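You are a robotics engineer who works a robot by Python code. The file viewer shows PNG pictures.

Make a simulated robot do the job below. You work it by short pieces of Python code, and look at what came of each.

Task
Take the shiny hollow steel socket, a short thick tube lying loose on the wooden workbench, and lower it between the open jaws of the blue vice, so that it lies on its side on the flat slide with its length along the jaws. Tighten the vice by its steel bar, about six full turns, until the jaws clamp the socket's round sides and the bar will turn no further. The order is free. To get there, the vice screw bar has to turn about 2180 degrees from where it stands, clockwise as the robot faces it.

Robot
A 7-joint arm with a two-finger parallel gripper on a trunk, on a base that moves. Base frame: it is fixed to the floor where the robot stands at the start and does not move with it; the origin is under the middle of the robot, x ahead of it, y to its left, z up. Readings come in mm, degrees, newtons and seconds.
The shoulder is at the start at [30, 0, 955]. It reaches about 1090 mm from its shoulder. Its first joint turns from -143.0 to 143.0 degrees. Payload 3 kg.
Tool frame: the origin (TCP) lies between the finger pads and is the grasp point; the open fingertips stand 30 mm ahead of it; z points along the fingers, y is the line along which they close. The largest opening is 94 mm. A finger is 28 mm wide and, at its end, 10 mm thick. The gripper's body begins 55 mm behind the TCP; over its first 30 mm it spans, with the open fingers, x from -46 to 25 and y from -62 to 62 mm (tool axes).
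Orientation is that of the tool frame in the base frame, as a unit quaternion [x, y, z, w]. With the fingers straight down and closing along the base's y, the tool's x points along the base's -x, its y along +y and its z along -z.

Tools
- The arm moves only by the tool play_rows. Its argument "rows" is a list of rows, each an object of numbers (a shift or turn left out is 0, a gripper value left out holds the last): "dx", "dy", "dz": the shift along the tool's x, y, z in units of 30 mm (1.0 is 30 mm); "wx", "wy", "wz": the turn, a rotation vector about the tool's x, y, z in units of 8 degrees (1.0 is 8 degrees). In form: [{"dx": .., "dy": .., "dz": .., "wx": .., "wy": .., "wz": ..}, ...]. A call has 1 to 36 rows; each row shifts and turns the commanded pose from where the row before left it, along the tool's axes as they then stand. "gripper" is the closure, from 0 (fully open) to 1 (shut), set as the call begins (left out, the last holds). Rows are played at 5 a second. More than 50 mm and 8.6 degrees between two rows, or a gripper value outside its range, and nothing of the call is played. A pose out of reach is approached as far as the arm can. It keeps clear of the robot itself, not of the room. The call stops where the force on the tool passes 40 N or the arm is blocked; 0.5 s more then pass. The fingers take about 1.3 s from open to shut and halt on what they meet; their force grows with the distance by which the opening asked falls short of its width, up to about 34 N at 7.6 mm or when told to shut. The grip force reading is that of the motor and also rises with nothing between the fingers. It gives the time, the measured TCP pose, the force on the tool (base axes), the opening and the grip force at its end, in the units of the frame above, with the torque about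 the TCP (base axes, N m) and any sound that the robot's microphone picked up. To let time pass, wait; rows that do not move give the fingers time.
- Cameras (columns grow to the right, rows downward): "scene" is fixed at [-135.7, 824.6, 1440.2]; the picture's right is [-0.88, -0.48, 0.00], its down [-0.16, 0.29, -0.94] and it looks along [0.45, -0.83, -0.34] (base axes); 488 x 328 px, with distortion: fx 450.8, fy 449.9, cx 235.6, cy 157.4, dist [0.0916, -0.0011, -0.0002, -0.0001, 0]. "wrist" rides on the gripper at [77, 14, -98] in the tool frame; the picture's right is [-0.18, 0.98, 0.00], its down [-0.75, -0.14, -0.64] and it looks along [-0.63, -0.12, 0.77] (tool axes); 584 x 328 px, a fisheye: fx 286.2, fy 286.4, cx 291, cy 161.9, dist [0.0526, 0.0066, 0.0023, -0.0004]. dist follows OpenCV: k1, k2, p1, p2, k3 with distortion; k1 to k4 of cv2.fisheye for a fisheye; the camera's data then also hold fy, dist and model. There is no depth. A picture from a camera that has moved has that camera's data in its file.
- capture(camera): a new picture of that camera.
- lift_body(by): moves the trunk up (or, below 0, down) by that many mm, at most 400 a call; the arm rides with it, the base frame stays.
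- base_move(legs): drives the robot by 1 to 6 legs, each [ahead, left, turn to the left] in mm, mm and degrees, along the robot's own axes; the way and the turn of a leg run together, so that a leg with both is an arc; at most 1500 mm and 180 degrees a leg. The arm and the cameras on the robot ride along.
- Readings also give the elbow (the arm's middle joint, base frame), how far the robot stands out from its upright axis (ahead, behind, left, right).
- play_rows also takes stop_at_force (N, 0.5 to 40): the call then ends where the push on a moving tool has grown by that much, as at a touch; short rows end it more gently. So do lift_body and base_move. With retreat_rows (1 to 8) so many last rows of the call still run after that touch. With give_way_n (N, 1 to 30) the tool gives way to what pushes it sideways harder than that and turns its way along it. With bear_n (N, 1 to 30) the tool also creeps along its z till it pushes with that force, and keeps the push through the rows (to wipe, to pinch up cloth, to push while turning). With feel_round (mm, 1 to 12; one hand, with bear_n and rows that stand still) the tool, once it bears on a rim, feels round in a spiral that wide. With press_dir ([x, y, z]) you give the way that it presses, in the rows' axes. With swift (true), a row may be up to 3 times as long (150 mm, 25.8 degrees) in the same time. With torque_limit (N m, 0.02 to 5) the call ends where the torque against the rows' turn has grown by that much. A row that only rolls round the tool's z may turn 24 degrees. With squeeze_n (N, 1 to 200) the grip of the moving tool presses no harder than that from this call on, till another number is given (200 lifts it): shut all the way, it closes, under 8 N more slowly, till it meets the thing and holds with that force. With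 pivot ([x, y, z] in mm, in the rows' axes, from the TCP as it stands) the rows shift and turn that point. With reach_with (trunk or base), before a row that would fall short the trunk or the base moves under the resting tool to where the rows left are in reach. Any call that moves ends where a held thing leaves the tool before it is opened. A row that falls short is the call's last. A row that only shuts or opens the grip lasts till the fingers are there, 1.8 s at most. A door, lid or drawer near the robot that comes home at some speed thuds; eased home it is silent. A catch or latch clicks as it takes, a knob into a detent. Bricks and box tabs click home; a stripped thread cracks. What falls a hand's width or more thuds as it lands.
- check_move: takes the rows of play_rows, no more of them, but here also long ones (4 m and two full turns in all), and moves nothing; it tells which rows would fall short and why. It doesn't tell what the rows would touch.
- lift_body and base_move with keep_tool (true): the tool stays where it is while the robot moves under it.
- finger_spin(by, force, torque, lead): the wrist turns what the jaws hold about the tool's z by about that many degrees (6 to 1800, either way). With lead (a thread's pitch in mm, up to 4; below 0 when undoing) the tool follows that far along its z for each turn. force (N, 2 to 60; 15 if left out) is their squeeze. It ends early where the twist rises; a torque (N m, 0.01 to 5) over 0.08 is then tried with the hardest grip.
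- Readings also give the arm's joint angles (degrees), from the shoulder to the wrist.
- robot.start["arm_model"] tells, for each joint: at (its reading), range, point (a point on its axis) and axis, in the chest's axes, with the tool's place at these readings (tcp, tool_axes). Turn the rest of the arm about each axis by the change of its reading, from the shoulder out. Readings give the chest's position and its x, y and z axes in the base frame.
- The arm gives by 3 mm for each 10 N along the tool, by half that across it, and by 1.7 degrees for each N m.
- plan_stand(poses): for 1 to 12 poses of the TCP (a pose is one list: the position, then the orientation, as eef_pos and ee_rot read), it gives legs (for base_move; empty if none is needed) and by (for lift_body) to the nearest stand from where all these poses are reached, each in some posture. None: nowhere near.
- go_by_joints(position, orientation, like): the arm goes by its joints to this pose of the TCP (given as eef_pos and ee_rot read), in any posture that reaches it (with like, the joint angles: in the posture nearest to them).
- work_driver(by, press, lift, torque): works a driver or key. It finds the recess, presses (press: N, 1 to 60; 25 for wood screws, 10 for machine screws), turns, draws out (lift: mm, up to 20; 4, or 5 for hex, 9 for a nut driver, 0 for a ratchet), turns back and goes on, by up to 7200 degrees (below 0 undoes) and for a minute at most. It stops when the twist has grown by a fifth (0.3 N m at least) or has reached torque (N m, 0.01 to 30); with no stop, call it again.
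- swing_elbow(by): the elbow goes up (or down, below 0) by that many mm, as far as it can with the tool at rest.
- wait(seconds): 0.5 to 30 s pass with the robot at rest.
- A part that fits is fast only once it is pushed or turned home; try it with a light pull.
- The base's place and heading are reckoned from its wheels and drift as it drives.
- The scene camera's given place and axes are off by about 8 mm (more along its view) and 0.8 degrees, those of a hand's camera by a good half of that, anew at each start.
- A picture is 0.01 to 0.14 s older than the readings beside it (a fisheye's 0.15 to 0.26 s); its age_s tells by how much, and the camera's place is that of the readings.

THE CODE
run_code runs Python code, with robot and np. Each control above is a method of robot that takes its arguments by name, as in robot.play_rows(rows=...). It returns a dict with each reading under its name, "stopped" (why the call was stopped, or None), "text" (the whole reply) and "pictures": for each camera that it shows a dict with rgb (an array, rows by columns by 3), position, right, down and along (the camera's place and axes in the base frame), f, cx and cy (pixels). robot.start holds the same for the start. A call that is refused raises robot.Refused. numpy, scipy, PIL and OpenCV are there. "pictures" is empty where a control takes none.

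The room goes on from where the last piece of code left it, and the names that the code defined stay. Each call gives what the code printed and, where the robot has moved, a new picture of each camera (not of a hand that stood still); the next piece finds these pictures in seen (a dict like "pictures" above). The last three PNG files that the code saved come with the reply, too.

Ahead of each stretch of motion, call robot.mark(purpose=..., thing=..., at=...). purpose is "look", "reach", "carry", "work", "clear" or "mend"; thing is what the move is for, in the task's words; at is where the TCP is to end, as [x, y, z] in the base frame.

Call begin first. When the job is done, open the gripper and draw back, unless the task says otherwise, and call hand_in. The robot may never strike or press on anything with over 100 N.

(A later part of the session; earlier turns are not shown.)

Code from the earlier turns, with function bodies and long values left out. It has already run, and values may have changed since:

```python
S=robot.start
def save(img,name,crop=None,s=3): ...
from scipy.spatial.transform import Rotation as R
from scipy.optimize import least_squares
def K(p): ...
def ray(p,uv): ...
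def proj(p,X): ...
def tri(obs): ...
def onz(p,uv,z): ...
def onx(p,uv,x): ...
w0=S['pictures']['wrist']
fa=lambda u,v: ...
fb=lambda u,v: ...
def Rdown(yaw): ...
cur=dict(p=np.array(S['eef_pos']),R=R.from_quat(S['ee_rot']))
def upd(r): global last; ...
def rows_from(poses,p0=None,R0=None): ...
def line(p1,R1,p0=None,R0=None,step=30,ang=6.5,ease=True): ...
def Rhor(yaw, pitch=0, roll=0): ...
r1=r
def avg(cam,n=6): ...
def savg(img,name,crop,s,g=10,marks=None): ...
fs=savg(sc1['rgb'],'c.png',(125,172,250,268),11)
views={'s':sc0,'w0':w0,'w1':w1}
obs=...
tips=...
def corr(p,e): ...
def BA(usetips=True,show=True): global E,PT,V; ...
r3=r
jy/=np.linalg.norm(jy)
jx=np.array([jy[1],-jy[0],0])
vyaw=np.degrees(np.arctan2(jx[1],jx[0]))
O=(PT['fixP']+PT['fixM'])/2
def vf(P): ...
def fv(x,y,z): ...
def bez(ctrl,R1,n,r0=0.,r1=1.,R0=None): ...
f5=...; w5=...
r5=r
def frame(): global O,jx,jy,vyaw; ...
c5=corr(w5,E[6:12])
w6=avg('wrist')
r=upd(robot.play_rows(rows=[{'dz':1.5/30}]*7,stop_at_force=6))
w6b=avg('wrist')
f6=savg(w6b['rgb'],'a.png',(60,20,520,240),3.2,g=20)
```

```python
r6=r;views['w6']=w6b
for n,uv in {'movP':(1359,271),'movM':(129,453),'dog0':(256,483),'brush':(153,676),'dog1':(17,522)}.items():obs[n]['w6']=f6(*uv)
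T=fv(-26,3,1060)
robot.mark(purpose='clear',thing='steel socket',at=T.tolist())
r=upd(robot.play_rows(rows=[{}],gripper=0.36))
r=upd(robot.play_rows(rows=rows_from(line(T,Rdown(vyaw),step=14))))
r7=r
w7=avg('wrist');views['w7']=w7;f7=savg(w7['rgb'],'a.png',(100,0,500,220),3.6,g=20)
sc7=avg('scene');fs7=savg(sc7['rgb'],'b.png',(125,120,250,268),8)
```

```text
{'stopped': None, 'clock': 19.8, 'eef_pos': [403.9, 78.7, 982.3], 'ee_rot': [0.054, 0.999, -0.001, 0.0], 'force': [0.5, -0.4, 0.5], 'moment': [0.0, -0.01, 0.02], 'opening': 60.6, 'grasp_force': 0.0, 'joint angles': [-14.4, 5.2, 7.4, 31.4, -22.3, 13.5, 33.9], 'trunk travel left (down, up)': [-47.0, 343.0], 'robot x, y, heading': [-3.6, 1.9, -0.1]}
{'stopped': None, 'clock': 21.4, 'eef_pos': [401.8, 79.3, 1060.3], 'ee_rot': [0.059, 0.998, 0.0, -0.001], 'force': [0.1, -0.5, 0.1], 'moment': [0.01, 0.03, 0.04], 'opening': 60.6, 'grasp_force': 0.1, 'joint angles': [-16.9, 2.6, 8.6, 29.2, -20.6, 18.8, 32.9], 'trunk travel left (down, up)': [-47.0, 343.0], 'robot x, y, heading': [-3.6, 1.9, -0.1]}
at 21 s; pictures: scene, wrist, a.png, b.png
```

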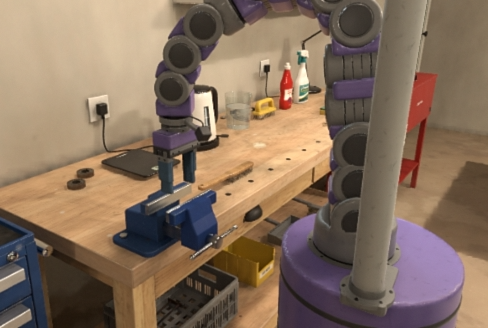

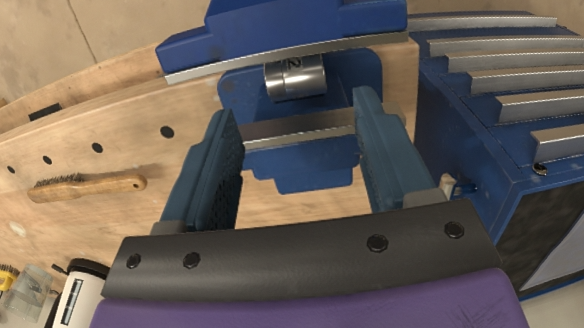

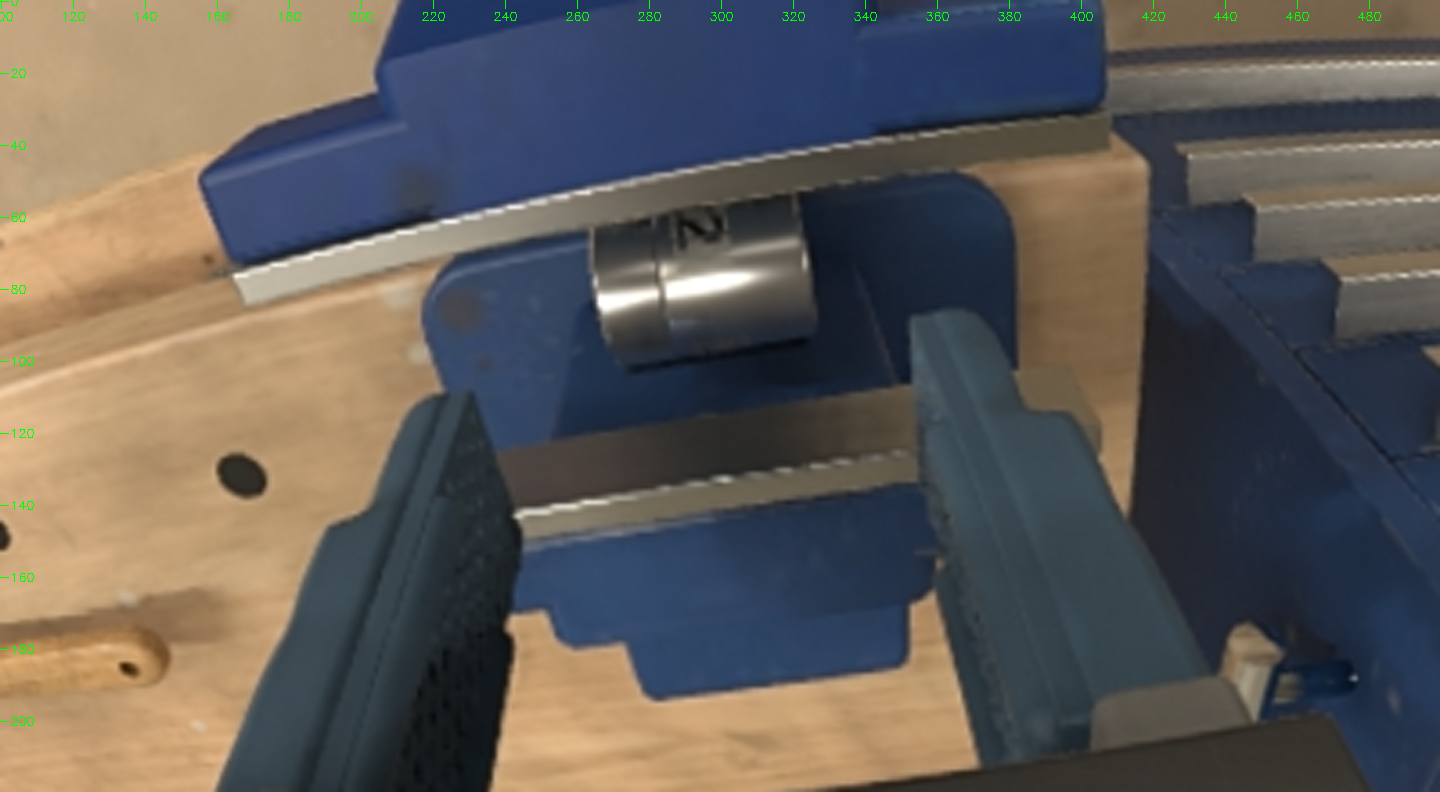

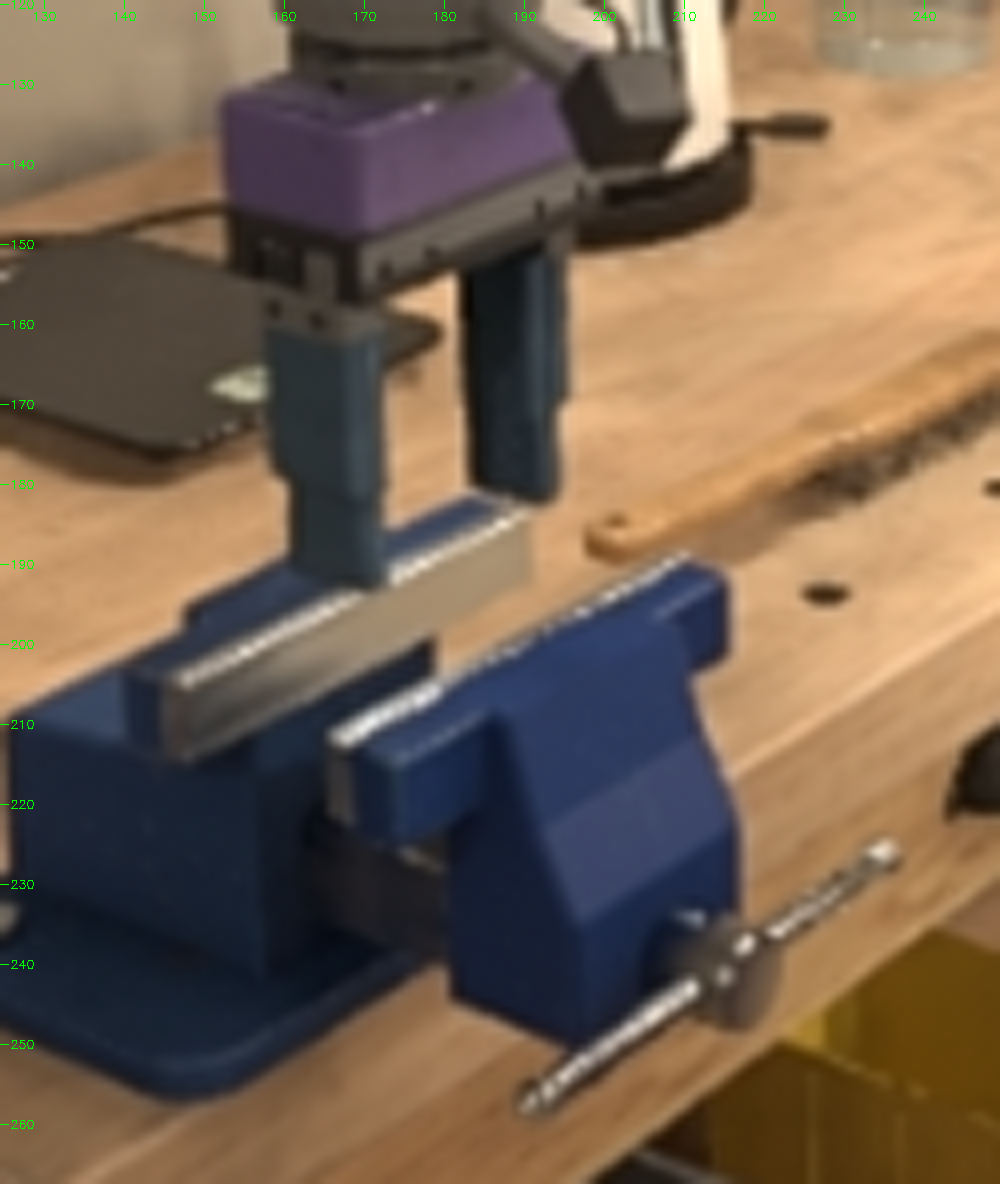

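```python
for n,uv in {'movP':(1112,148),'movM':(246,307),'dog0':(241,475),'brush':(128,668),'spot2':(199,726)}.items():obs[n]['w7']=f7(*uv)
obs['movM'].pop('s',None)
BA(True,False);frame()
for n in PT:print(n,vf(PT[n]))
def onvx(p,uv,x):
    o,d=ray(p,uv);return o+d*(x-(o-O)@jx)/(d@jx)
def onvy(p,uv,y):
    o,d=ray(p,uv);return o+d*(y-(o-O)@jy)/(d@jy)
bx=vf(PT['ballP'])[0]
print('ballM',vf(onvx(V['s'],fs(1214,603),bx)),'hub face',vf(onvy(V['s'],fs(1035,775),0)),'jaw front',vf(onvy(V['s'],fs(800,700),36)),vf(onvy(V['s'],fs(800,870),36)),vf(onvy(V['s'],fs(620,795),36)))
data=[(x['joint angles'],x['eef_pos'],x['ee_rot'],x['chest position'],x['chest axes']) for x in (S,r1,r3,r5,r6,r7)]
def FK(q,L,all=False):
    Q=R.from_euler('z',-q[0],degrees=True).as_matrix();p=np.array([28.1,-2.3,-84.1]);pts=[p]
    def rot(ax,a):
        c,s=np.cos(np.radians(a)),np.sin(np.radians(a))
        return {'x':np.array([[1,0,0],[0,c,-s],[0,s,c]]),'y':np.array([[c,0,s],[0,1,0],[-s,0,c]]),'z':np.array([[c,-s,0],[s,c,0],[0,0,1]])}[ax]
    seq=[(L[0],'y',q[1]),(L[1],'y',q[1]),(L[1],'y',q[1]),(L[1],'x',q[2]),(L[1],'x',q[2])]+[(L[1],'y',q[3])]*4+[(L[1],'z',q[4]),(L[2],'y',q[5]),(L[3],'y',q[5]),(L[3],'y',q[5]),(60,'z',q[6]),(135,'z',0)]
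    for l,ax,a in seq:
        p=p+Q[:,2]*l;Q=Q@rot(ax,a);pts.append(p)
    return (np.array(pts),Q) if all else (p,Q)
am=S['arm_model']
def res(L):
    o=[]
    for q,p,rq,cp,ca in data:o.append(np.array(cp)+np.array(ca).T@FK(q,L)[0]-p)
    pts,_=FK(am['at'],L,True)
    for i,j in zip((3,5,9,10,13,14),range(1,7)):o.append(pts[i]-am['point'][j])
    return np.concatenate(o)
s=least_squares(res,[80,68,60,60]);LL=s.x;print(LL,s.fun.reshape(-1,3).round(1))
print([np.degrees((R.from_matrix(FK(q,LL)[1]).inv()*R.from_quat(rq)).magnitude()).round(1) for q,p,rq,cp,ca in data])
```

```text
cost 28.105148976828403 [ 5.49 -0.34  6.97 -1.07  0.21 -0.65 -1.09 -2.28  1.12  0.06 -0.16 -0.3 ]
-6.218715051214196 [ 426.75325197   73.99100805 1001.84842063]
bolt [ 90.5  66.1 898.2]
fixP [   0.    70.5 1001.9]
fixM [  -0.   -70.5 1001.8]
fixbackP [  24.4   70.2 1001.5]
fixbackM [  24.2  -71.4 1000.6]
movP [ -51.1   71.1 1003. ]
movM [ -50.9  -70.2 1001.9]
movfrontP [ -73.8   69.8 1002.4]
brush [  94.2 -227.2  916.7]
dog1 [  48.9 -289.2  877.8]
dog2 [  48.5 -408.9  877.4]
spot [144.6  62.3 877.5]
spot2 [ 165.  -254.   876.1]
spot3 [339.8  52.1 875.8]
sock [ 212.4 -159.6  895.9]
ballP [-124.    76.5  924. ]
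dog0 [  49.6 -170.5  876.2]
ballM [-124.   -76.9  924.4] hub face [-135.     0.   925.1] jaw front [-105.9   36.   949. ] [-105.2   36.   911.3] [-59.2  36.  911.6]
[86.63452301 67.87641334 64.19969599 68.04215544] [[ 0.2 -2.1 -0.8]
 [-0.1 -2.7  2.9]
 [-0.1 -2.   3.2]
 [-1.  -1.  -0.9]
 [-1.4 -2.9 -1.7]
 [ 1.  -0.7 -0.1]
 [ 0.3  0.5  0.9]
 [ 0.2  0.6  0.2]
 [-0.2  0.5 -1.2]
 [-0.3  0.4 -1.5]
 [ 1.8  1.9 -0.5]
 [ 1.7  1.8 -0.5]]
[np.float64(0.2), np.float64(0.4), np.float64(0.3), np.float64(0.2), np.float64(0.1), np.float64(0.5)]
at 21 s; pictures: none, as the robot has not moved
```

```python
lo,hi=np.array(am['range']).T;mult=np.array([1,3,2,4,1,3,1])
def IK(p,Rt,chest,q0,w=0.02):
    def res(q):
        pp,Q=FK(q,LL)
        return np.r_[chest+pp-p,5*R.from_matrix(Q.T@Rt.as_matrix()).as_rotvec(degrees=True),w*(q-q0)*mult]
    s=least_squares(res,np.clip(q0,lo+.1,hi-.1),bounds=(lo,hi));return s.x,np.linalg.norm(s.fun[:6])
for pitch in (0,15):
  for bxx in (-200,-300,-400,-500):
    for lift in (0,100):
      for by in (0,120):
        q=np.array([-5,15,0,28,0,-25,0.]);Q=[];er=0
        for adv,a in [(0,0),(0,90),(0,180),(0,270),(25,90),(25,270)]:
            qq,e=IK(fv(-140+adv,52*np.cos(np.radians(a)),924+52*np.sin(np.radians(a))),Rhor(vyaw,pitch),np.array([2+bxx,by,1039+lift]),q);Q.append(qq);er=max(er,e)
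        Q=np.array(Q);print(pitch,bxx,by,lift,round(er,1),Q.min(0).round(),Q.max(0).round())
```

```text
0 -200 0 0 52.0 [-48.  20. -22.  37.  53. -39.  31.] [-35.  27.  -1.  37.  88. -26.  51.]
0 -200 120 0 88.8 [-30.  25. -34.  37. -89. -33. -56.] [ 33.  30.  27.  37.  89. -28.  59.]
0 -200 0 100 1.6 [-49.  24. -20.  32.  50. -39.  26.] [-34.  31.   6.  37.  83. -29.  50.]
0 -200 120 100 28.9 [-28.  29. -34.  34. -72. -39. -53.] [ 32.  33.  16.  37.  89. -31.  59.]
0 -300 0 0 0.1 [-34.  16.  -7.  34.  21. -39.  -0.] [-19.  23.   7.  37.  40. -34.  23.]
0 -300 120 0 21.8 [-13.  18. -36.  35. -68. -39. -54.] [ 16.  23.  36.  37.  65. -26.  52.]
0 -300 0 100 0.0 [-37.  22.  -4.  29.  21. -39.   4.] [-18.  29.   7.  35.  35. -37.  20.]
0 -300 120 100 0.0 [-13.  22. -15.  31. -37. -39. -25.] [ 12.  29.  14.  36.  39. -39.  22.]
0 -400 0 0 0.0 [-27.  18.   3.  28.  14. -33.  -5.] [-12.  24.   4.  32.  26. -29.   0.]
0 -400 120 0 0.0 [ -9.  17.   0.  29.  -2. -34.  -1.] [  8.  24.   2.  33.  11. -29.  -0.]
0 -400 0 100 0.0 [-27.  23.   2.  24.  14. -34.  -1.] [-13.  30.   4.  29.  28. -31.   3.]
0 -400 120 100 0.0 [-10.  23.   1.  25.  -3. -35.  -1.] [  7.  29.   3.  31.  11. -32.   1.]
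0 -500 0 0 0.0 [-21.  21.   1.  20.  13. -26.  -9.] [-10.  27.   2.  25.  25. -23.  -4.]
0 -500 120 0 0.0 [ -8.  20.   1.  21.  -1. -27.  -4.] [  5.  26.   2.  26.  11. -23.  -1.]
0 -500 0 100 0.0 [-20.  26.  -0.  16.  13. -27.  -7.] [-10.  32.   2.  22.  26. -24.  -2.]
0 -500 120 100 0.0 [ -8.  25.   1.  17.  -1. -27.  -2.] [  4.  32.   2.  24.  11. -25.  -0.]
15 -200 0 0 79.2 [-46.  14. -21.  37.  57. -24.  19.] [-35.  23. -14.  37.  70. -20.  44.]
15 -200 120 0 113.0 [-29.  12. -33.  37. -67. -27. -44.] [ 34.  27.  25.  37.  76. -21.  54.]
15 -200 0 100 34.3 [-41.  22. -26.  36.  22. -39.  10.] [-30.  28.  10.  37.  75. -24.  54.]
15 -200 120 100 71.0 [-25.  25. -35.  37. -78. -38. -57.] [ 28.  31.  33.  37.  77. -26.  59.]
15 -300 0 0 6.9 [-31.  12. -18.  34.  21. -31.  -4.] [-18.  19.   5.  37.  40. -25.  33.]
15 -300 120 0 22.0 [-13.  12. -14.  35. -15. -33. -16.] [ 13.  19.   8.  37.  33. -26.  28.]
15 -300 0 100 0.0 [-33.  19.   4.  31.  14. -34.   0.] [-14.  25.   6.  36.  28. -30.   6.]
15 -300 120 100 0.0 [-11.  18.  -1.  32.  -2. -35.  -0.] [ 10.  25.   3.  37.  12. -31.   3.]
15 -400 0 0 0.0 [-25.  15.   2.  28.  14. -25.  -9.] [-11.  21.   3.  32.  28. -21.  -3.]
15 -400 120 0 0.0 [ -8.  15.   0.  29.  -2. -26.  -3.] [  7.  21.   2.  32.  12. -21.  -0.]
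15 -400 0 100 0.0 [-26.  20.   2.  25.  13. -27.  -4.] [-12.  26.   3.  30.  27. -24.   1.]
15 -400 120 100 0.0 [ -9.  20.   1.  26.  -2. -28.  -2.] [  7.  26.   2.  31.  11. -24.  -0.]
15 -500 0 0 0.0 [-21.  19.   2.  21.  15. -19. -15.] [ -9.  24.   2.  25.  30. -15.  -7.]
15 -500 120 0 0.0 [ -7.  18.   1.  22.  -1. -20.  -7.] [  5.  24.   2.  25.  13. -15.  -1.]
15 -500 0 100 0.0 [-20.  23.   1.  18.  14. -21. -11.] [-10.  29.   2.  23.  28. -17.  -4.]
15 -500 120 100 0.0 [ -8.  23.   1.  19.  -1. -21.  -4.] [  5.  29.   2.  24.  12. -18.  -1.]
at 21 s; pictures: none, as the robot has not moved
```

```python
rc=52
def circ(phi,x,r=None):
    r=rc if r is None else r
    return fv(x,-r*np.sin(np.radians(phi)),924+r*np.cos(np.radians(phi)))
robot.mark(purpose='reach',thing='vice screw bar',at=circ(55,-140).tolist())
r=upd(robot.base_move(legs=[[-200,0,0]]))
if not r['stopped']:
    r=upd(robot.base_move(legs=[[-230,0,0]],keep_tool=True))
print(r['text'])
```

```text
{'stopped': None, 'clock': 23.0, 'eef_pos': [200.0, 78.9, 1059.1], 'ee_rot': [0.059, 0.998, -0.001, -0.001], 'force': [0.3, 0.2, 0.6], 'moment': [-0.02, 0.0, 0.02], 'opening': 60.6, 'grasp_force': 0.1, 'joint angles': [-16.9, 2.6, 8.6, 29.2, -20.6, 18.8, 32.8], 'trunk travel left (down, up)': [-47.0, 343.0], 'robot x, y, heading': [-206.6, 1.4, 0.1]}
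{'stopped': None, 'clock': 28.3, 'eef_pos': [195.2, 83.9, 1059.4], 'ee_rot': [0.055, 0.998, -0.002, 0.0], 'force': [-0.4, -0.4, 0.0], 'moment': [0.0, -0.03, 0.0], 'opening': 60.6, 'grasp_force': 0.0, 'joint angles': [-24.2, 15.0, 11.8, 12.0, -16.5, 28.2, 15.3], 'trunk travel left (down, up)': [-47.0, 343.0], 'robot x, y, heading': [-438.5, -2.2, 0.1]}
clock: 28.3
eef_pos: [195.2, 83.9, 1059.4]
ee_rot: [0.055, 0.998, -0.002, 0.0]
force: [-0.4, -0.4, 0.0]
moment: [0.0, -0.03, 0.0]
opening: 60.6
grasp_force: 0.0
joint angles: [-24.2, 15.0, 11.8, 12.0, -16.5, 28.2, 15.3]
elbow: [-24.2, 46.8, 1364.6]
trunk travel left (down, up): [-47.0, 343.0]
robot x, y, heading: [-438.5, -2.2, 0.1]
stands out: [691.0, 285.0, 237.0, 237.0]
chest position: [-433.6, 1.1, 1038.7]
chest axes: [[1.0, 0.0061, -0.0026], [-0.0061, 1.0, -0.0012], [0.0026, 0.0012, 1.0]]
at 28 s; pictures: scene, wrist
```

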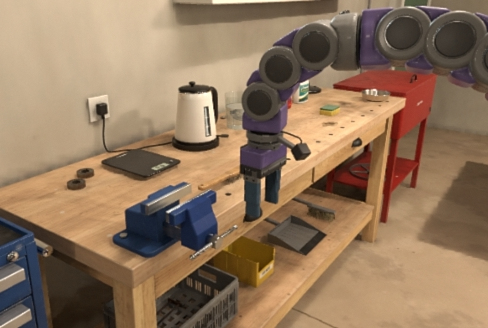

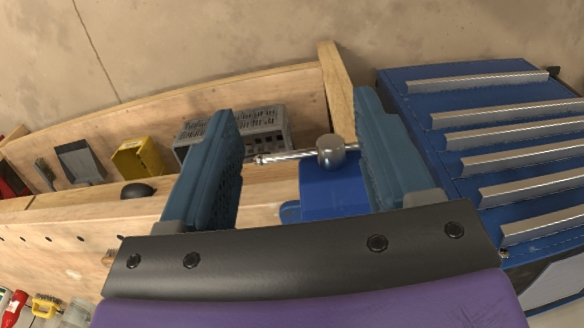

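```python
r8=r;w8=avg('wrist');c8=corr(w8,E[6:12])
f8=savg(w8['rgb'],'a.png',(230,110,390,230),9,marks=proj(c8,[fv(-124,-76.7,924),fv(-124,0,924),fv(-135,0,924),fv(-105.5,-36,949)]))
T=circ(55,-200);RH=Rhor(vyaw)
path=line(T,RH,ang=5.5);rows=rows_from(path);print(T,len(rows),robot.check_move(rows=rows)['text'])
q=np.array(r['joint angles'])
for p,Q in path:
    q,e=IK(p,Q,np.array(r['chest position']),q);print(q.round(1),round(e,1))
```

```text
[223.31596284  53.31056738 953.82597469] 17 every row is in reach
[-24.9  14.1  12.2  13.7 -19.4  25.6  17.6] 0.0
[-24.7  13.1  12.5  15.6 -22.7  22.9  20.4] 0.0
[-24.   12.2  12.4  17.6 -26.4  20.   23.9] 0.0
[-22.5  11.4  11.9  19.6 -30.6  16.9  28.7] 0.0
[-20.2  10.7  10.4  21.8 -35.3  13.5  35.1] 0.0
[-16.7  10.3   7.2  23.9 -40.2   9.7  43.9] 0.0
[-11.4  10.1   0.4  26.  -42.5   5.3  55.2] 0.0
[ -5.2   9.8 -10.6  27.6 -34.9   0.2  63.4] 0.0
[ -1.7   9.6 -20.8  28.9 -20.1  -4.1  65.4] 0.0
[ -1.1   9.8 -28.5  30.   -4.5  -7.2  64.9] 0.0
[ -1.7  10.6 -34.2  30.9  10.6  -9.5  63.4] 0.0
[ -3.4  12.  -36.   31.7  26.1 -11.6  55.5] 0.0
[ -4.8  13.5 -36.   32.3  38.2 -14.   48. ] 0.0
[ -5.3  14.9 -36.   32.4  47.3 -16.3  42.9] 0.0
[ -5.1  16.3 -36.   32.3  54.2 -18.4  39.1] 0.0
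[ -4.3  17.5 -36.   32.   59.7 -20.4  35.8] 0.0
[ -2.9  18.7 -36.   31.4  64.  -22.4  32.9] 0.0
at 28 s; pictures: scene, wrist, a.png
```

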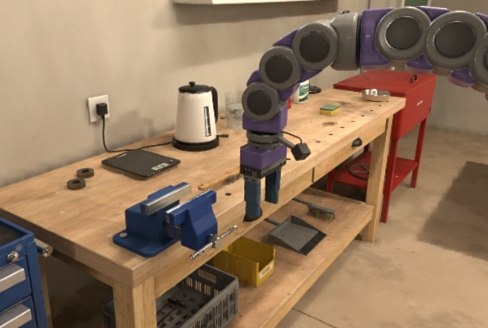

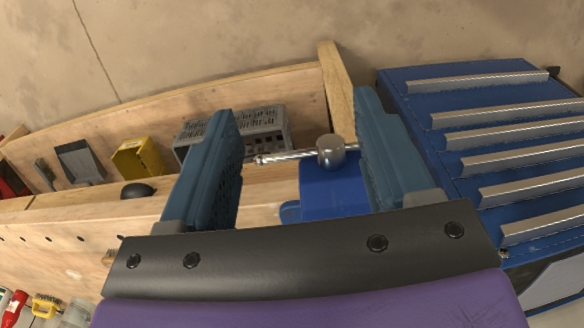

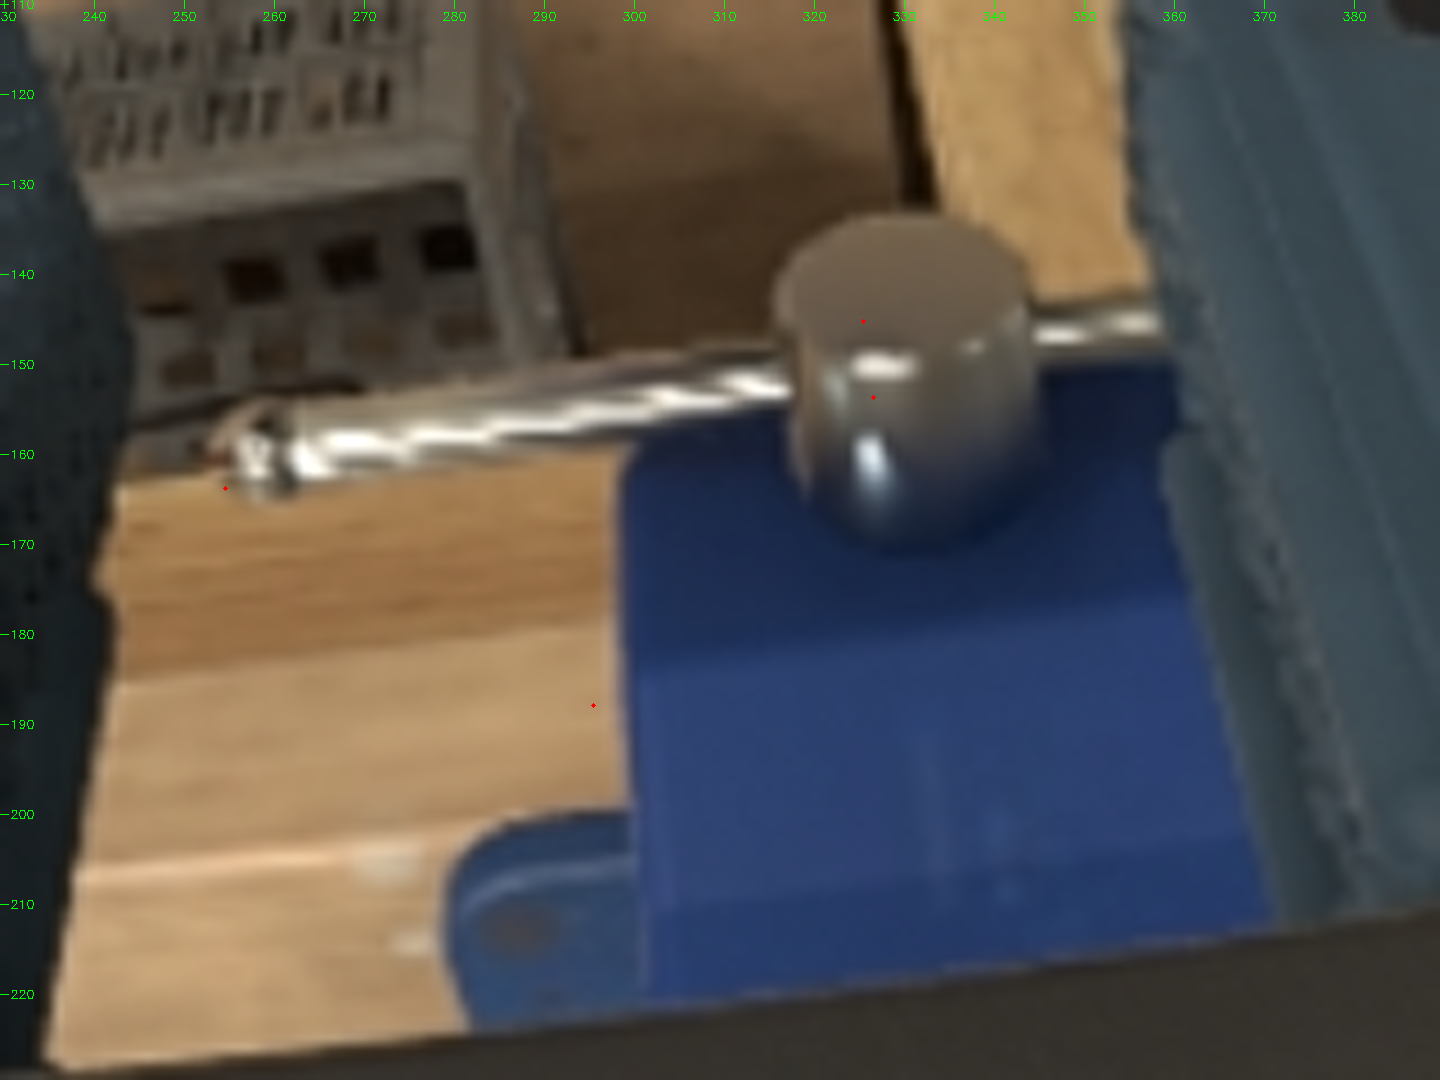

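```python
ch=np.array(r['chest position']);q0=np.array(r['joint angles'])
for seed in ([-12,19,0,30,15,-30,0],[-20,19,8,30,0,-30,0],[-24,19,14,30,-10,-30,0]):
    qg,e=IK(T,RH,ch,np.array(seed,float));print(qg.round(1),e)
    print([vf(ch+FK(q0+(qg-q0)*t,LL)[0]).tolist() for t in np.linspace(0,1,9)])
```

```text
[-14.5  18.2   0.8  33.5  19.6 -32.8   2. ] 0.002393931234882214
[[-231.2, -21.2, 1061.0], [-197.7, 26.7, 1017.8], [-174.0, 65.5, 982.5], [-158.0, 88.4, 954.9], [-148.6, 91.8, 934.9], [-146.4, 75.2, 923.0], [-153.3, 42.2, 920.8], [-171.0, -0.2, 930.6], [-200.0, -42.6, 953.8]]
[-14.9  18.    7.8  33.7   8.4 -33.7  -7.6] 0.0026993172095396887
[[-231.2, -21.2, 1061.0], [-194.6, 14.9, 1015.2], [-167.8, 45.0, 979.0], [-149.7, 63.7, 952.3], [-139.8, 67.4, 934.8], [-138.8, 55.4, 925.9], [-147.9, 29.6, 925.6], [-168.3, -5.2, 934.7], [-200.0, -42.6, 953.8]]
[-15.   18.   12.8  33.8   0.1 -34.  -14.6] 0.003240261089207787
[[-231.2, -21.2, 1061.0], [-193.0, 6.0, 1012.9], [-164.7, 29.5, 975.0], [-145.9, 45.1, 947.8], [-136.3, 49.3, 931.0], [-136.2, 40.9, 923.8], [-146.4, 20.6, 925.4], [-167.6, -8.7, 935.4], [-200.0, -42.6, 953.8]]
at 28 s; pictures: none, as the robot has not moved
```

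```python
def jac(q):
    p,Q=FK(q,LL);J=np.zeros((6,7))
    for i in range(7):
        d=np.zeros(7);d[i]=.01;p2,Q2=FK(q+d,LL);J[:,i]=np.r_[p2-p,5*R.from_matrix(Q2@Q.T).as_rotvec(degrees=True)]/.01
    return p,Q,J
def track(q,path,ch,W,k=0):
    q=np.array(q,float);out=[]
    for pt,Rt in path:
        for it in range(8):
            p,Q,J=jac(q);e=np.r_[pt-ch-p,5*R.from_matrix(Rt.as_matrix()@Q.T).as_rotvec(degrees=True)]
            Jw=J/W;P=np.linalg.pinv(Jw);dq=(P@e*(.4 if it<5 else 1)+(np.eye(7)-P@Jw)@(-k*W*(q-(lo+hi)/2)))/W
            q=np.clip(q+dq,lo,hi)
        out.append(q.copy())
    return np.array(out)
p3=np.array(r3['eef_pos']);R3=R.from_quat(r3['ee_rot'])
pa=bez([p3,p3+[0,0,150],(490,10,1115),r5['eef_pos']],Rdown(vyaw),19,0.12,0.97,R0=R3)
pb=line(np.array(r7['eef_pos'])+[227,5,0],Rdown(vyaw),p0=r7['eef_pos'],R0=Rdown(vyaw))
for W in (np.ones(7),mult**.5,mult):
    print(track(r3['joint angles'],pa,np.array(r3['chest position']),W)[-1].round(1),r5['joint angles'])
    print(track(r7['joint angles'],pb,np.array(r7['chest position']),W)[-1].round(1),r8['joint angles'])
def swing(b):
    n=len(path);return [(p,R.from_euler('z',b*np.sin(np.pi*(i+1)/n),degrees=True)*Q) for i,(p,Q) in enumerate(path)]
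for b in (-20,-10,0,10,20):
    for W in (np.ones(7),mult**.5,mult):
        t=track(q0,swing(b),ch,W);print(b,t[-1].round(),np.abs(np.diff(t,axis=0)).max().round())
```

```text
[-16.4   2.6   7.9  29.3 -19.1  18.7  31.3] [-16.7, 2.5, 8.1, 29.3, -20.0, 18.8, 32.1]
[-26.3  15.   12.8  11.8 -17.8  28.3  15.5] [-24.2, 15.0, 11.8, 12.0, -16.5, 28.2, 15.3]
[-16.3   2.6   7.8  29.3 -18.7  18.7  31.1] [-16.7, 2.5, 8.1, 29.3, -20.0, 18.8, 32.1]
[-24.3  15.   11.4  12.1 -16.   28.1  15.5] [-24.2, 15.0, 11.8, 12.0, -16.5, 28.2, 15.3]
[-16.3   2.6   7.8  29.3 -18.7  18.7  31.1] [-16.7, 2.5, 8.1, 29.3, -20.0, 18.8, 32.1]
[-20.8  15.1   9.   12.5 -12.6  27.9  15.4] [-24.2, 15.0, 11.8, 12.0, -16.5, 28.2, 15.3]
-20 [-14.  18.  -4.  33.  27. -32.   9.] 185.0
-20 [ -3.  19. -36.  31.  64. -22.  33.] 79.0
-20 [ -3.  19. -36.  31.  64. -22.  33.] 68.0
-10 [ -3.  19. -35.  32.  63. -23.  33.] 26.0
-10 [ -3.  19. -36.  31.  64. -22.  33.] 32.0
-10 [ -3.  19. -36.  31.  64. -22.  33.] 38.0
0 [ -4.  19. -34.  32.  62. -23.  32.] 14.0
0 [ -3.  19. -36.  31.  64. -23.  33.] 16.0
0 [ -3.  19. -36.  31.  64. -22.  33.] 22.0
10 [-10.  19. -20.  33.  47. -28.  24.] 10.0
10 [ -9.  19. -23.  32.  51. -27.  26.] 12.0
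10 [ -5.  19. -31.  32.  59. -24.  31.] 16.0
20 [-14.  18.   0.  34.  20. -33.   3.] 7.0
20 [-14.  18.  -2.  33.  23. -32.   5.] 7.0
20 [-13.  18.  -7.  33.  31. -31.  12.] 12.0
at 28 s; pictures: none, as the robot has not moved
```

```python
path=line(T,RH,ang=4.8);rows=rows_from(swing(22));ck=robot.check_move(rows=rows)['text'];print(ck,max(np.linalg.norm([x['wx'],x['wy'],x['wz']]) for x in rows))
if ck.startswith('every'):
    r=upd(robot.play_rows(rows=rows,gripper=1));r9=r
    w9=avg('wrist');c9=corr(w9,E[6:12]);sc9=avg('scene')
    f9=savg(w9['rgb'],'a.png',(180,0,500,220),4.5,g=20,marks=proj(c9,[fv(-124,-76.7,924),fv(-124,76.7,924),fv(-124,0,924),fv(-135,0,924),fv(-105.5,-36,949)]))
    tp=[cur['p']+cur['R'].apply(t) for t in [(14,10,30),(-14,10,30),(-14,-10,30)]]
    fs9=savg(sc9['rgb'],'b.png',(160,172,320,290),9,marks=proj(V['s'],tp))
```

```text
every row is in reach 0.7393579857361093
{'stopped': None, 'clock': 32.7, 'eef_pos': [222.8, 53.6, 952.0], 'ee_rot': [0.041, 0.705, -0.036, 0.707], 'force': [0.4, 0.4, -0.3], 'moment': [0.0, -0.01, 0.02], 'opening': 0.1, 'grasp_force': 26.0, 'joint angles': [-14.1, 18.1, 4.3, 33.9, 14.0, -33.8, -2.0], 'trunk travel left (down, up)': [-47.0, 343.0], 'robot x, y, heading': [-438.4, -2.2, 0.1]}
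at 33 s; pictures: scene, wrist, a.png, b.png
```

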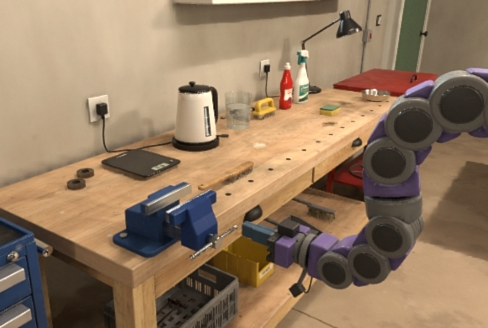

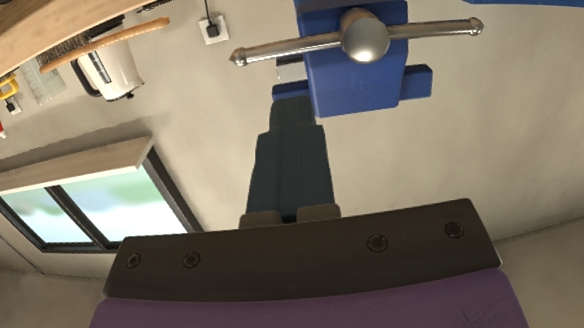

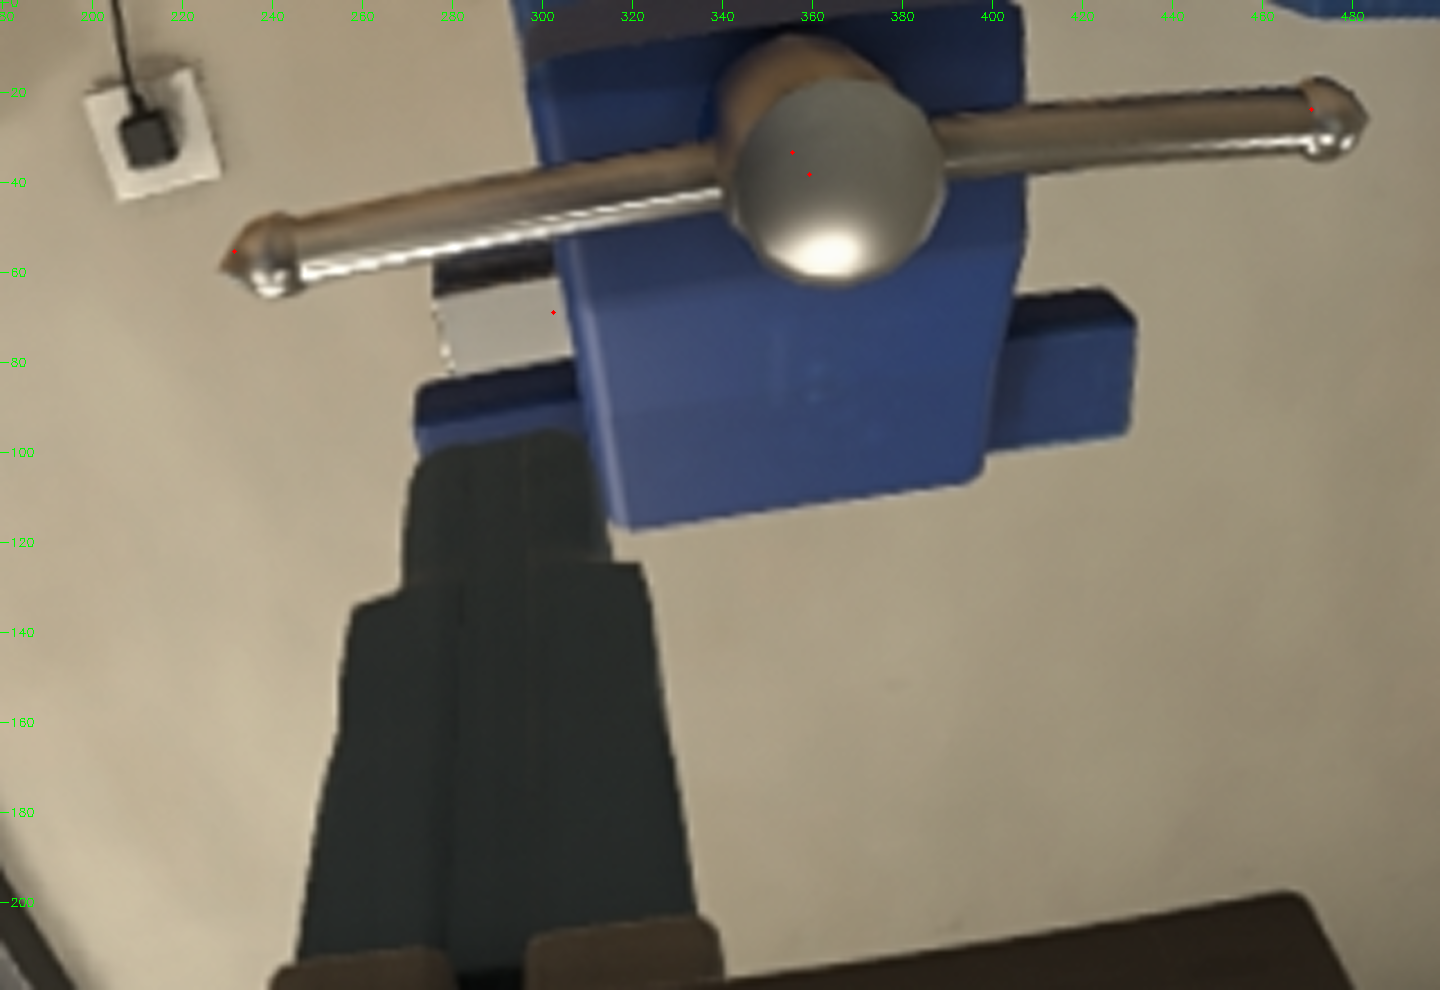

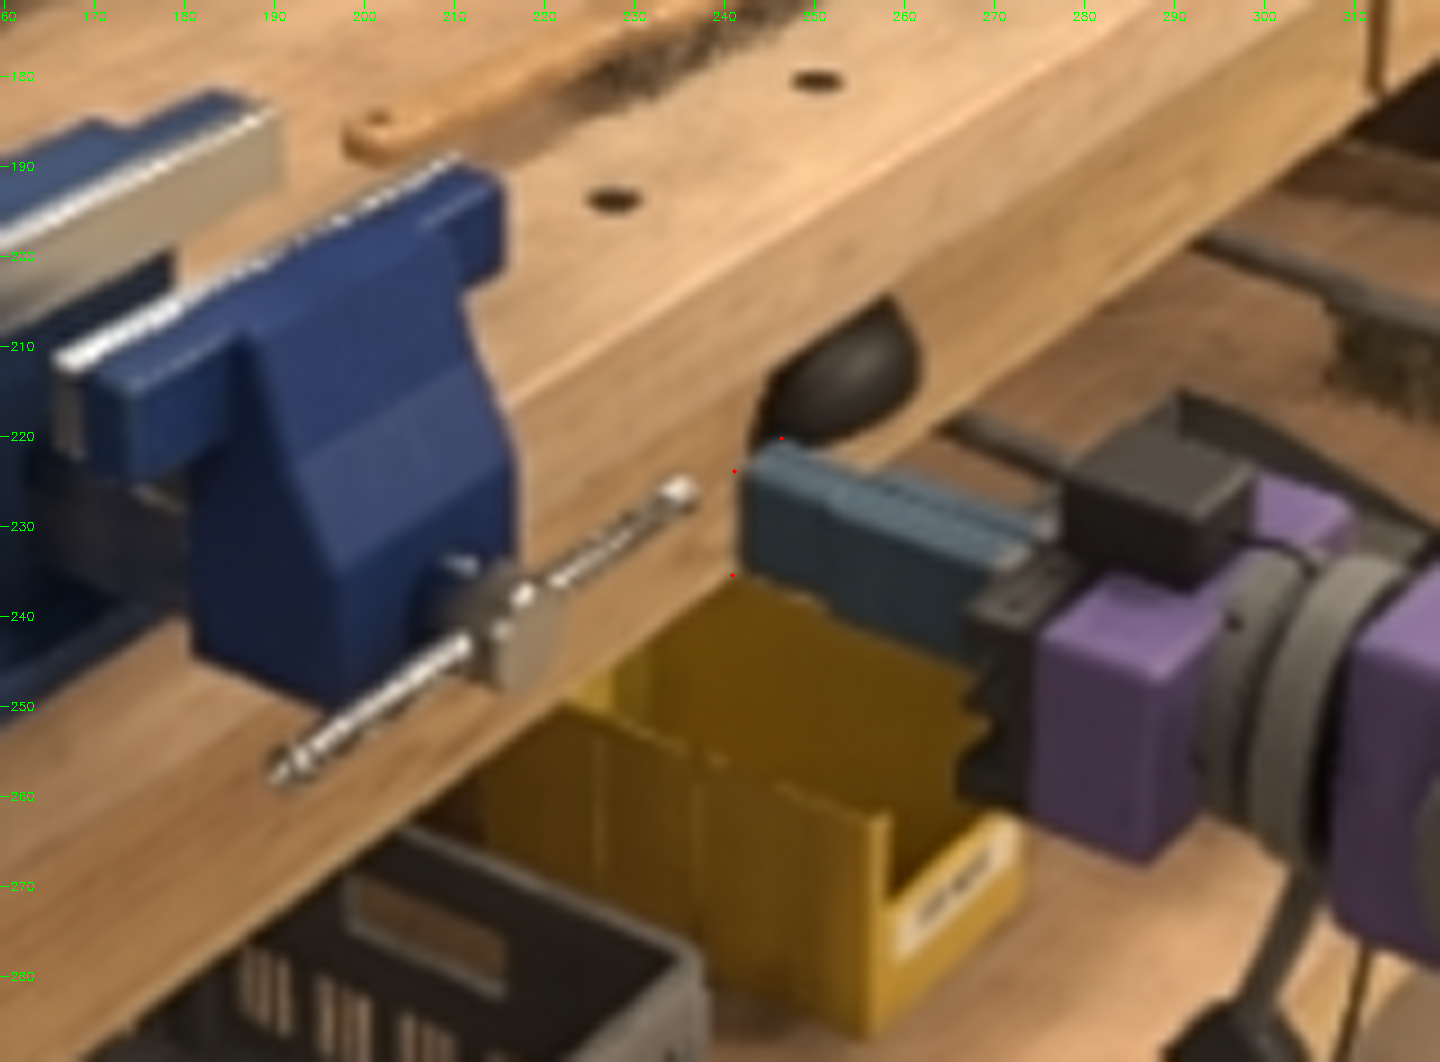

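```python
for n,a,b in [('ballM',(270,450),(272,256)),('hubface',(903,297),(838,181)),('jawcorner',(622,675),(572,312))]:
    X,e=tri([(c8,f8(*a)),(c9,f9(*b))]);print(n,vf(X),e)
    if n=='ballM':bx=vf(X)[0]
print('ballP',vf(onvx(c9,f9(1322,118),bx)))
print('bar dia',np.linalg.norm(onvx(c9,f9(1100,101),bx)-onvx(c9,f9(1103,166),bx)),'hub',np.linalg.norm(onvx(c9,f9(732,190),bx-12)-onvx(c9,f9(945,172),bx-12)))
print('jawcornerP',vf(onvx(c9,f9(1025,240),vf(X)[0])))
```

```text
ballM [-129.   -70.2  924.4] [0.3, 0.3]
hubface [-137.7    3.9  924.5] [0.9, 0.9]
jawcorner [-108.9  -32.6  948.2] [0.5, 0.5]
ballP [-129.    75.6  923.9]
bar dia 9.097731053631641 hub 26.617071395641396
jawcornerP [-108.9   37.9  946.3]
at 33 s; pictures: none, as the robot has not moved
```

```python
rc=51;yc=3.3;zc=924.5;x0=-143;pitch=3.5
def cp(phi,dx=0):
    return fv(x0+dx+pitch*max(0,phi-70)/360,yc-rc*np.sin(np.radians(phi)),zc+rc*np.cos(np.radians(phi)))
robot.mark(purpose='reach',thing='vice screw bar',at=cp(55).tolist())
r=upd(robot.play_rows(rows=rows_from(line(cp(55),RH,step=12))));print(vf(cur['p']),vf(cp(55)))
phi=55
def crank(to,step,**kw):
    global phi
    n=int(np.ceil((to-phi)/step));ph=np.linspace(phi,to,n+1)[1:]
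    rows=rows_from([(cp(a),RH) for a in ph],p0=cmd[0],R0=RH)
    ck=robot.check_move(rows=rows)['text']
    if not ck.startswith('every'):print(ck);return
    robot.mark(purpose='work',thing='vice screw bar',at=cp(to).tolist())
    r=upd(robot.play_rows(rows=rows,**kw));phi=to;cmd[0]=cp(to);print(vf(cur['p']),vf(cp(to)),[l for l in r['text'].split('\n') if 'sound' in l or 'heard' in l]);return r
cmd=[cp(55)]
def look():
    global wl,sl,cl,fl,fsl
    wl=avg('wrist');cl=corr(wl,E[6:12]);sl=avg('scene')
    fl=savg(wl['rgb'],'a.png',(100,0,584,260),3,g=20)
    fsl=savg(sl['rgb'],'b.png',(125,172,285,290),9)
if not r['stopped']:
    r=crank(430,15);look()
```

```text
{'stopped': None, 'clock': 34.1, 'eef_pos': [279.6, 50.8, 955.1], 'ee_rot': [0.039, 0.707, -0.039, 0.706], 'force': [0.5, -0.6, -0.4], 'moment': [0.01, 0.0, 0.01], 'opening': 0.1, 'grasp_force': 25.9, 'joint angles': [-12.6, 19.2, 3.1, 30.3, 13.9, -29.9, -3.5], 'trunk travel left (down, up)': [-47.0, 343.0], 'robot x, y, heading': [-438.4, -2.2, 0.1]}
[-143.8  -39.   955.1] [-143.   -38.5  953.8]
{'stopped': None, 'clock': 39.6, 'eef_pos': [281.2, 43.5, 943.4], 'ee_rot': [0.035, 0.707, -0.039, 0.706], 'force': [0.1, 0.9, 0.9], 'moment': [0.03, -0.01, 0.02], 'opening': 0.1, 'grasp_force': 25.7, 'joint angles': [-11.1, 19.8, 2.8, 30.1, 12.7, -30.2, -3.0], 'trunk travel left (down, up)': [-47.0, 343.0], 'robot x, y, heading': [-438.4, -2.3, 0.1]}
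[-141.4  -46.1  943.4] [-139.5  -44.6  941.9] []
at 40 s; pictures: scene, wrist, a.png, b.png
```

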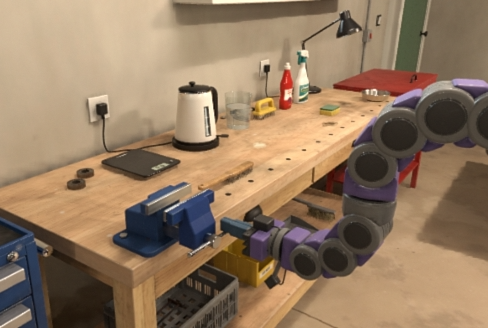

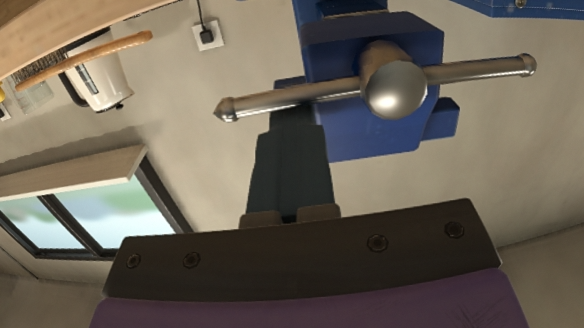

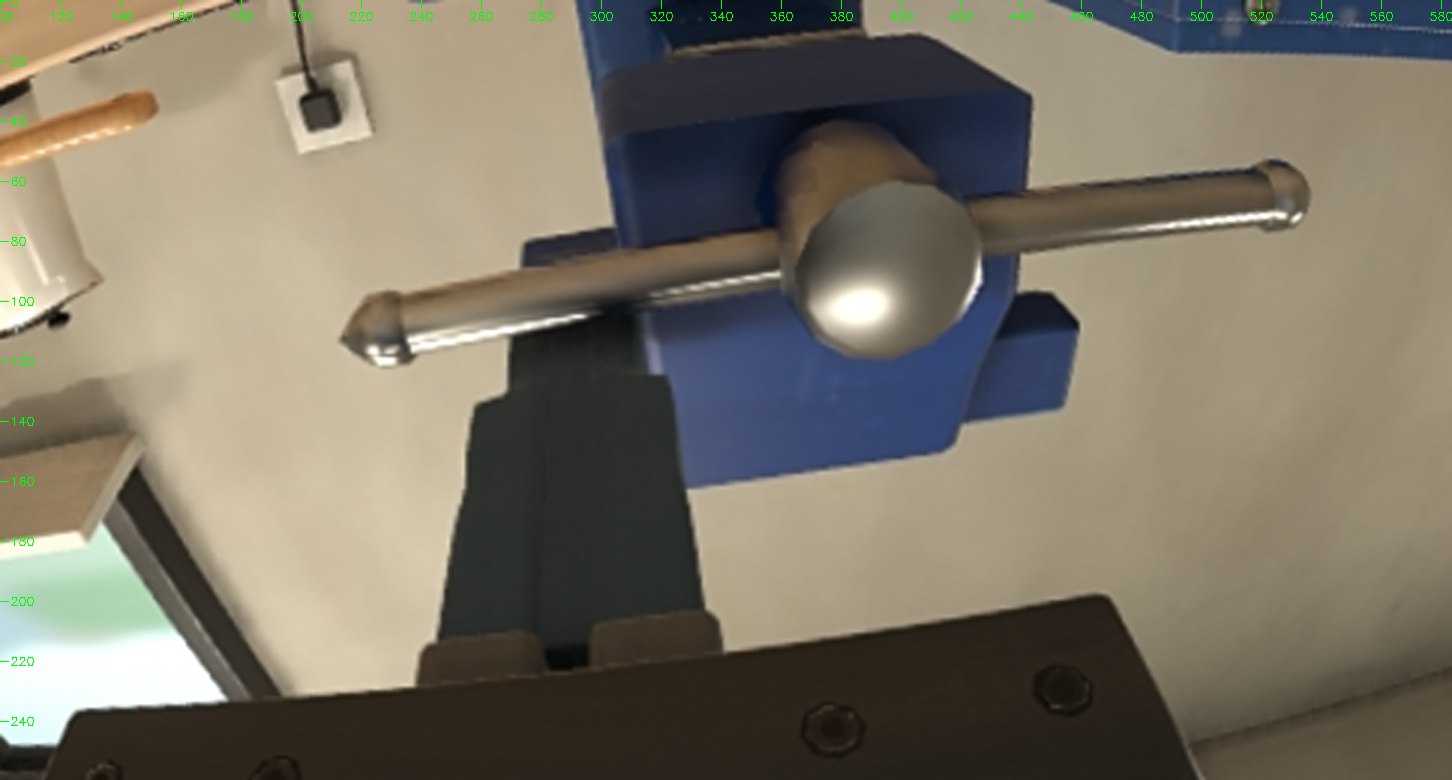

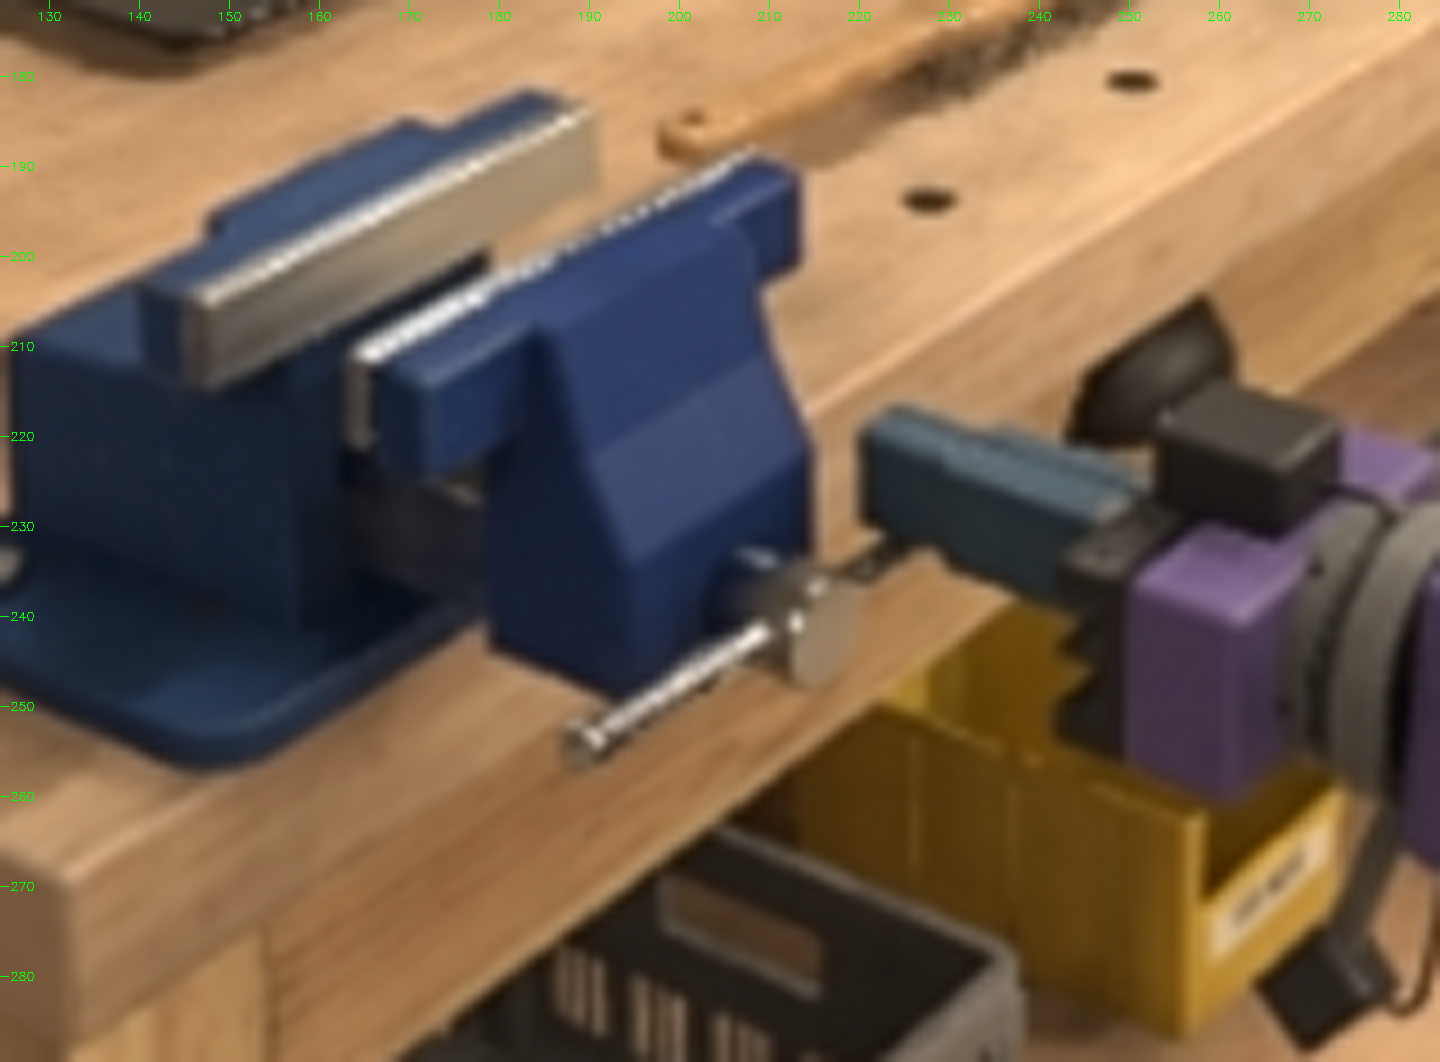

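```python
from scipy.ndimage import map_coordinates
def travel(img):
    g0=sc9['rgb'].astype(float);g1=img.astype(float)
    vv,uu=np.mgrid[206:232,184:206];P=fv(-95,30,965);a=proj(V['s'],P)[0];best=[]
    t=g0[vv,uu].ravel()
    for d in np.arange(0,40,.1):
        s=proj(V['s'],P+jx*d)[0]-a
        u=np.stack([map_coordinates(g1[...,c],[vv+s[1],uu+s[0]],order=1) for c in range(3)],-1).ravel()
        best.append((np.corrcoef(t,u)[0,1],d))
    return max(best)
print(travel(sl['rgb']))
print(vf(onz(cl,fl(384,330),922.5)),vf(onz(cl,fl(1278,195),926)),vf(onz(cl,fl(888,268),924.3)),vf(onvy(cl,fl(888,268),3.3)))
```

```text
(np.float64(0.9990362756214654), np.float64(5.9))
[-121.8  -73.   922.5] [-103.9   89.6  926. ] [-122.6    3.   924.3] [-121.7    3.3  924.7]
at 40 s; pictures: none, as the robot has not moved
```

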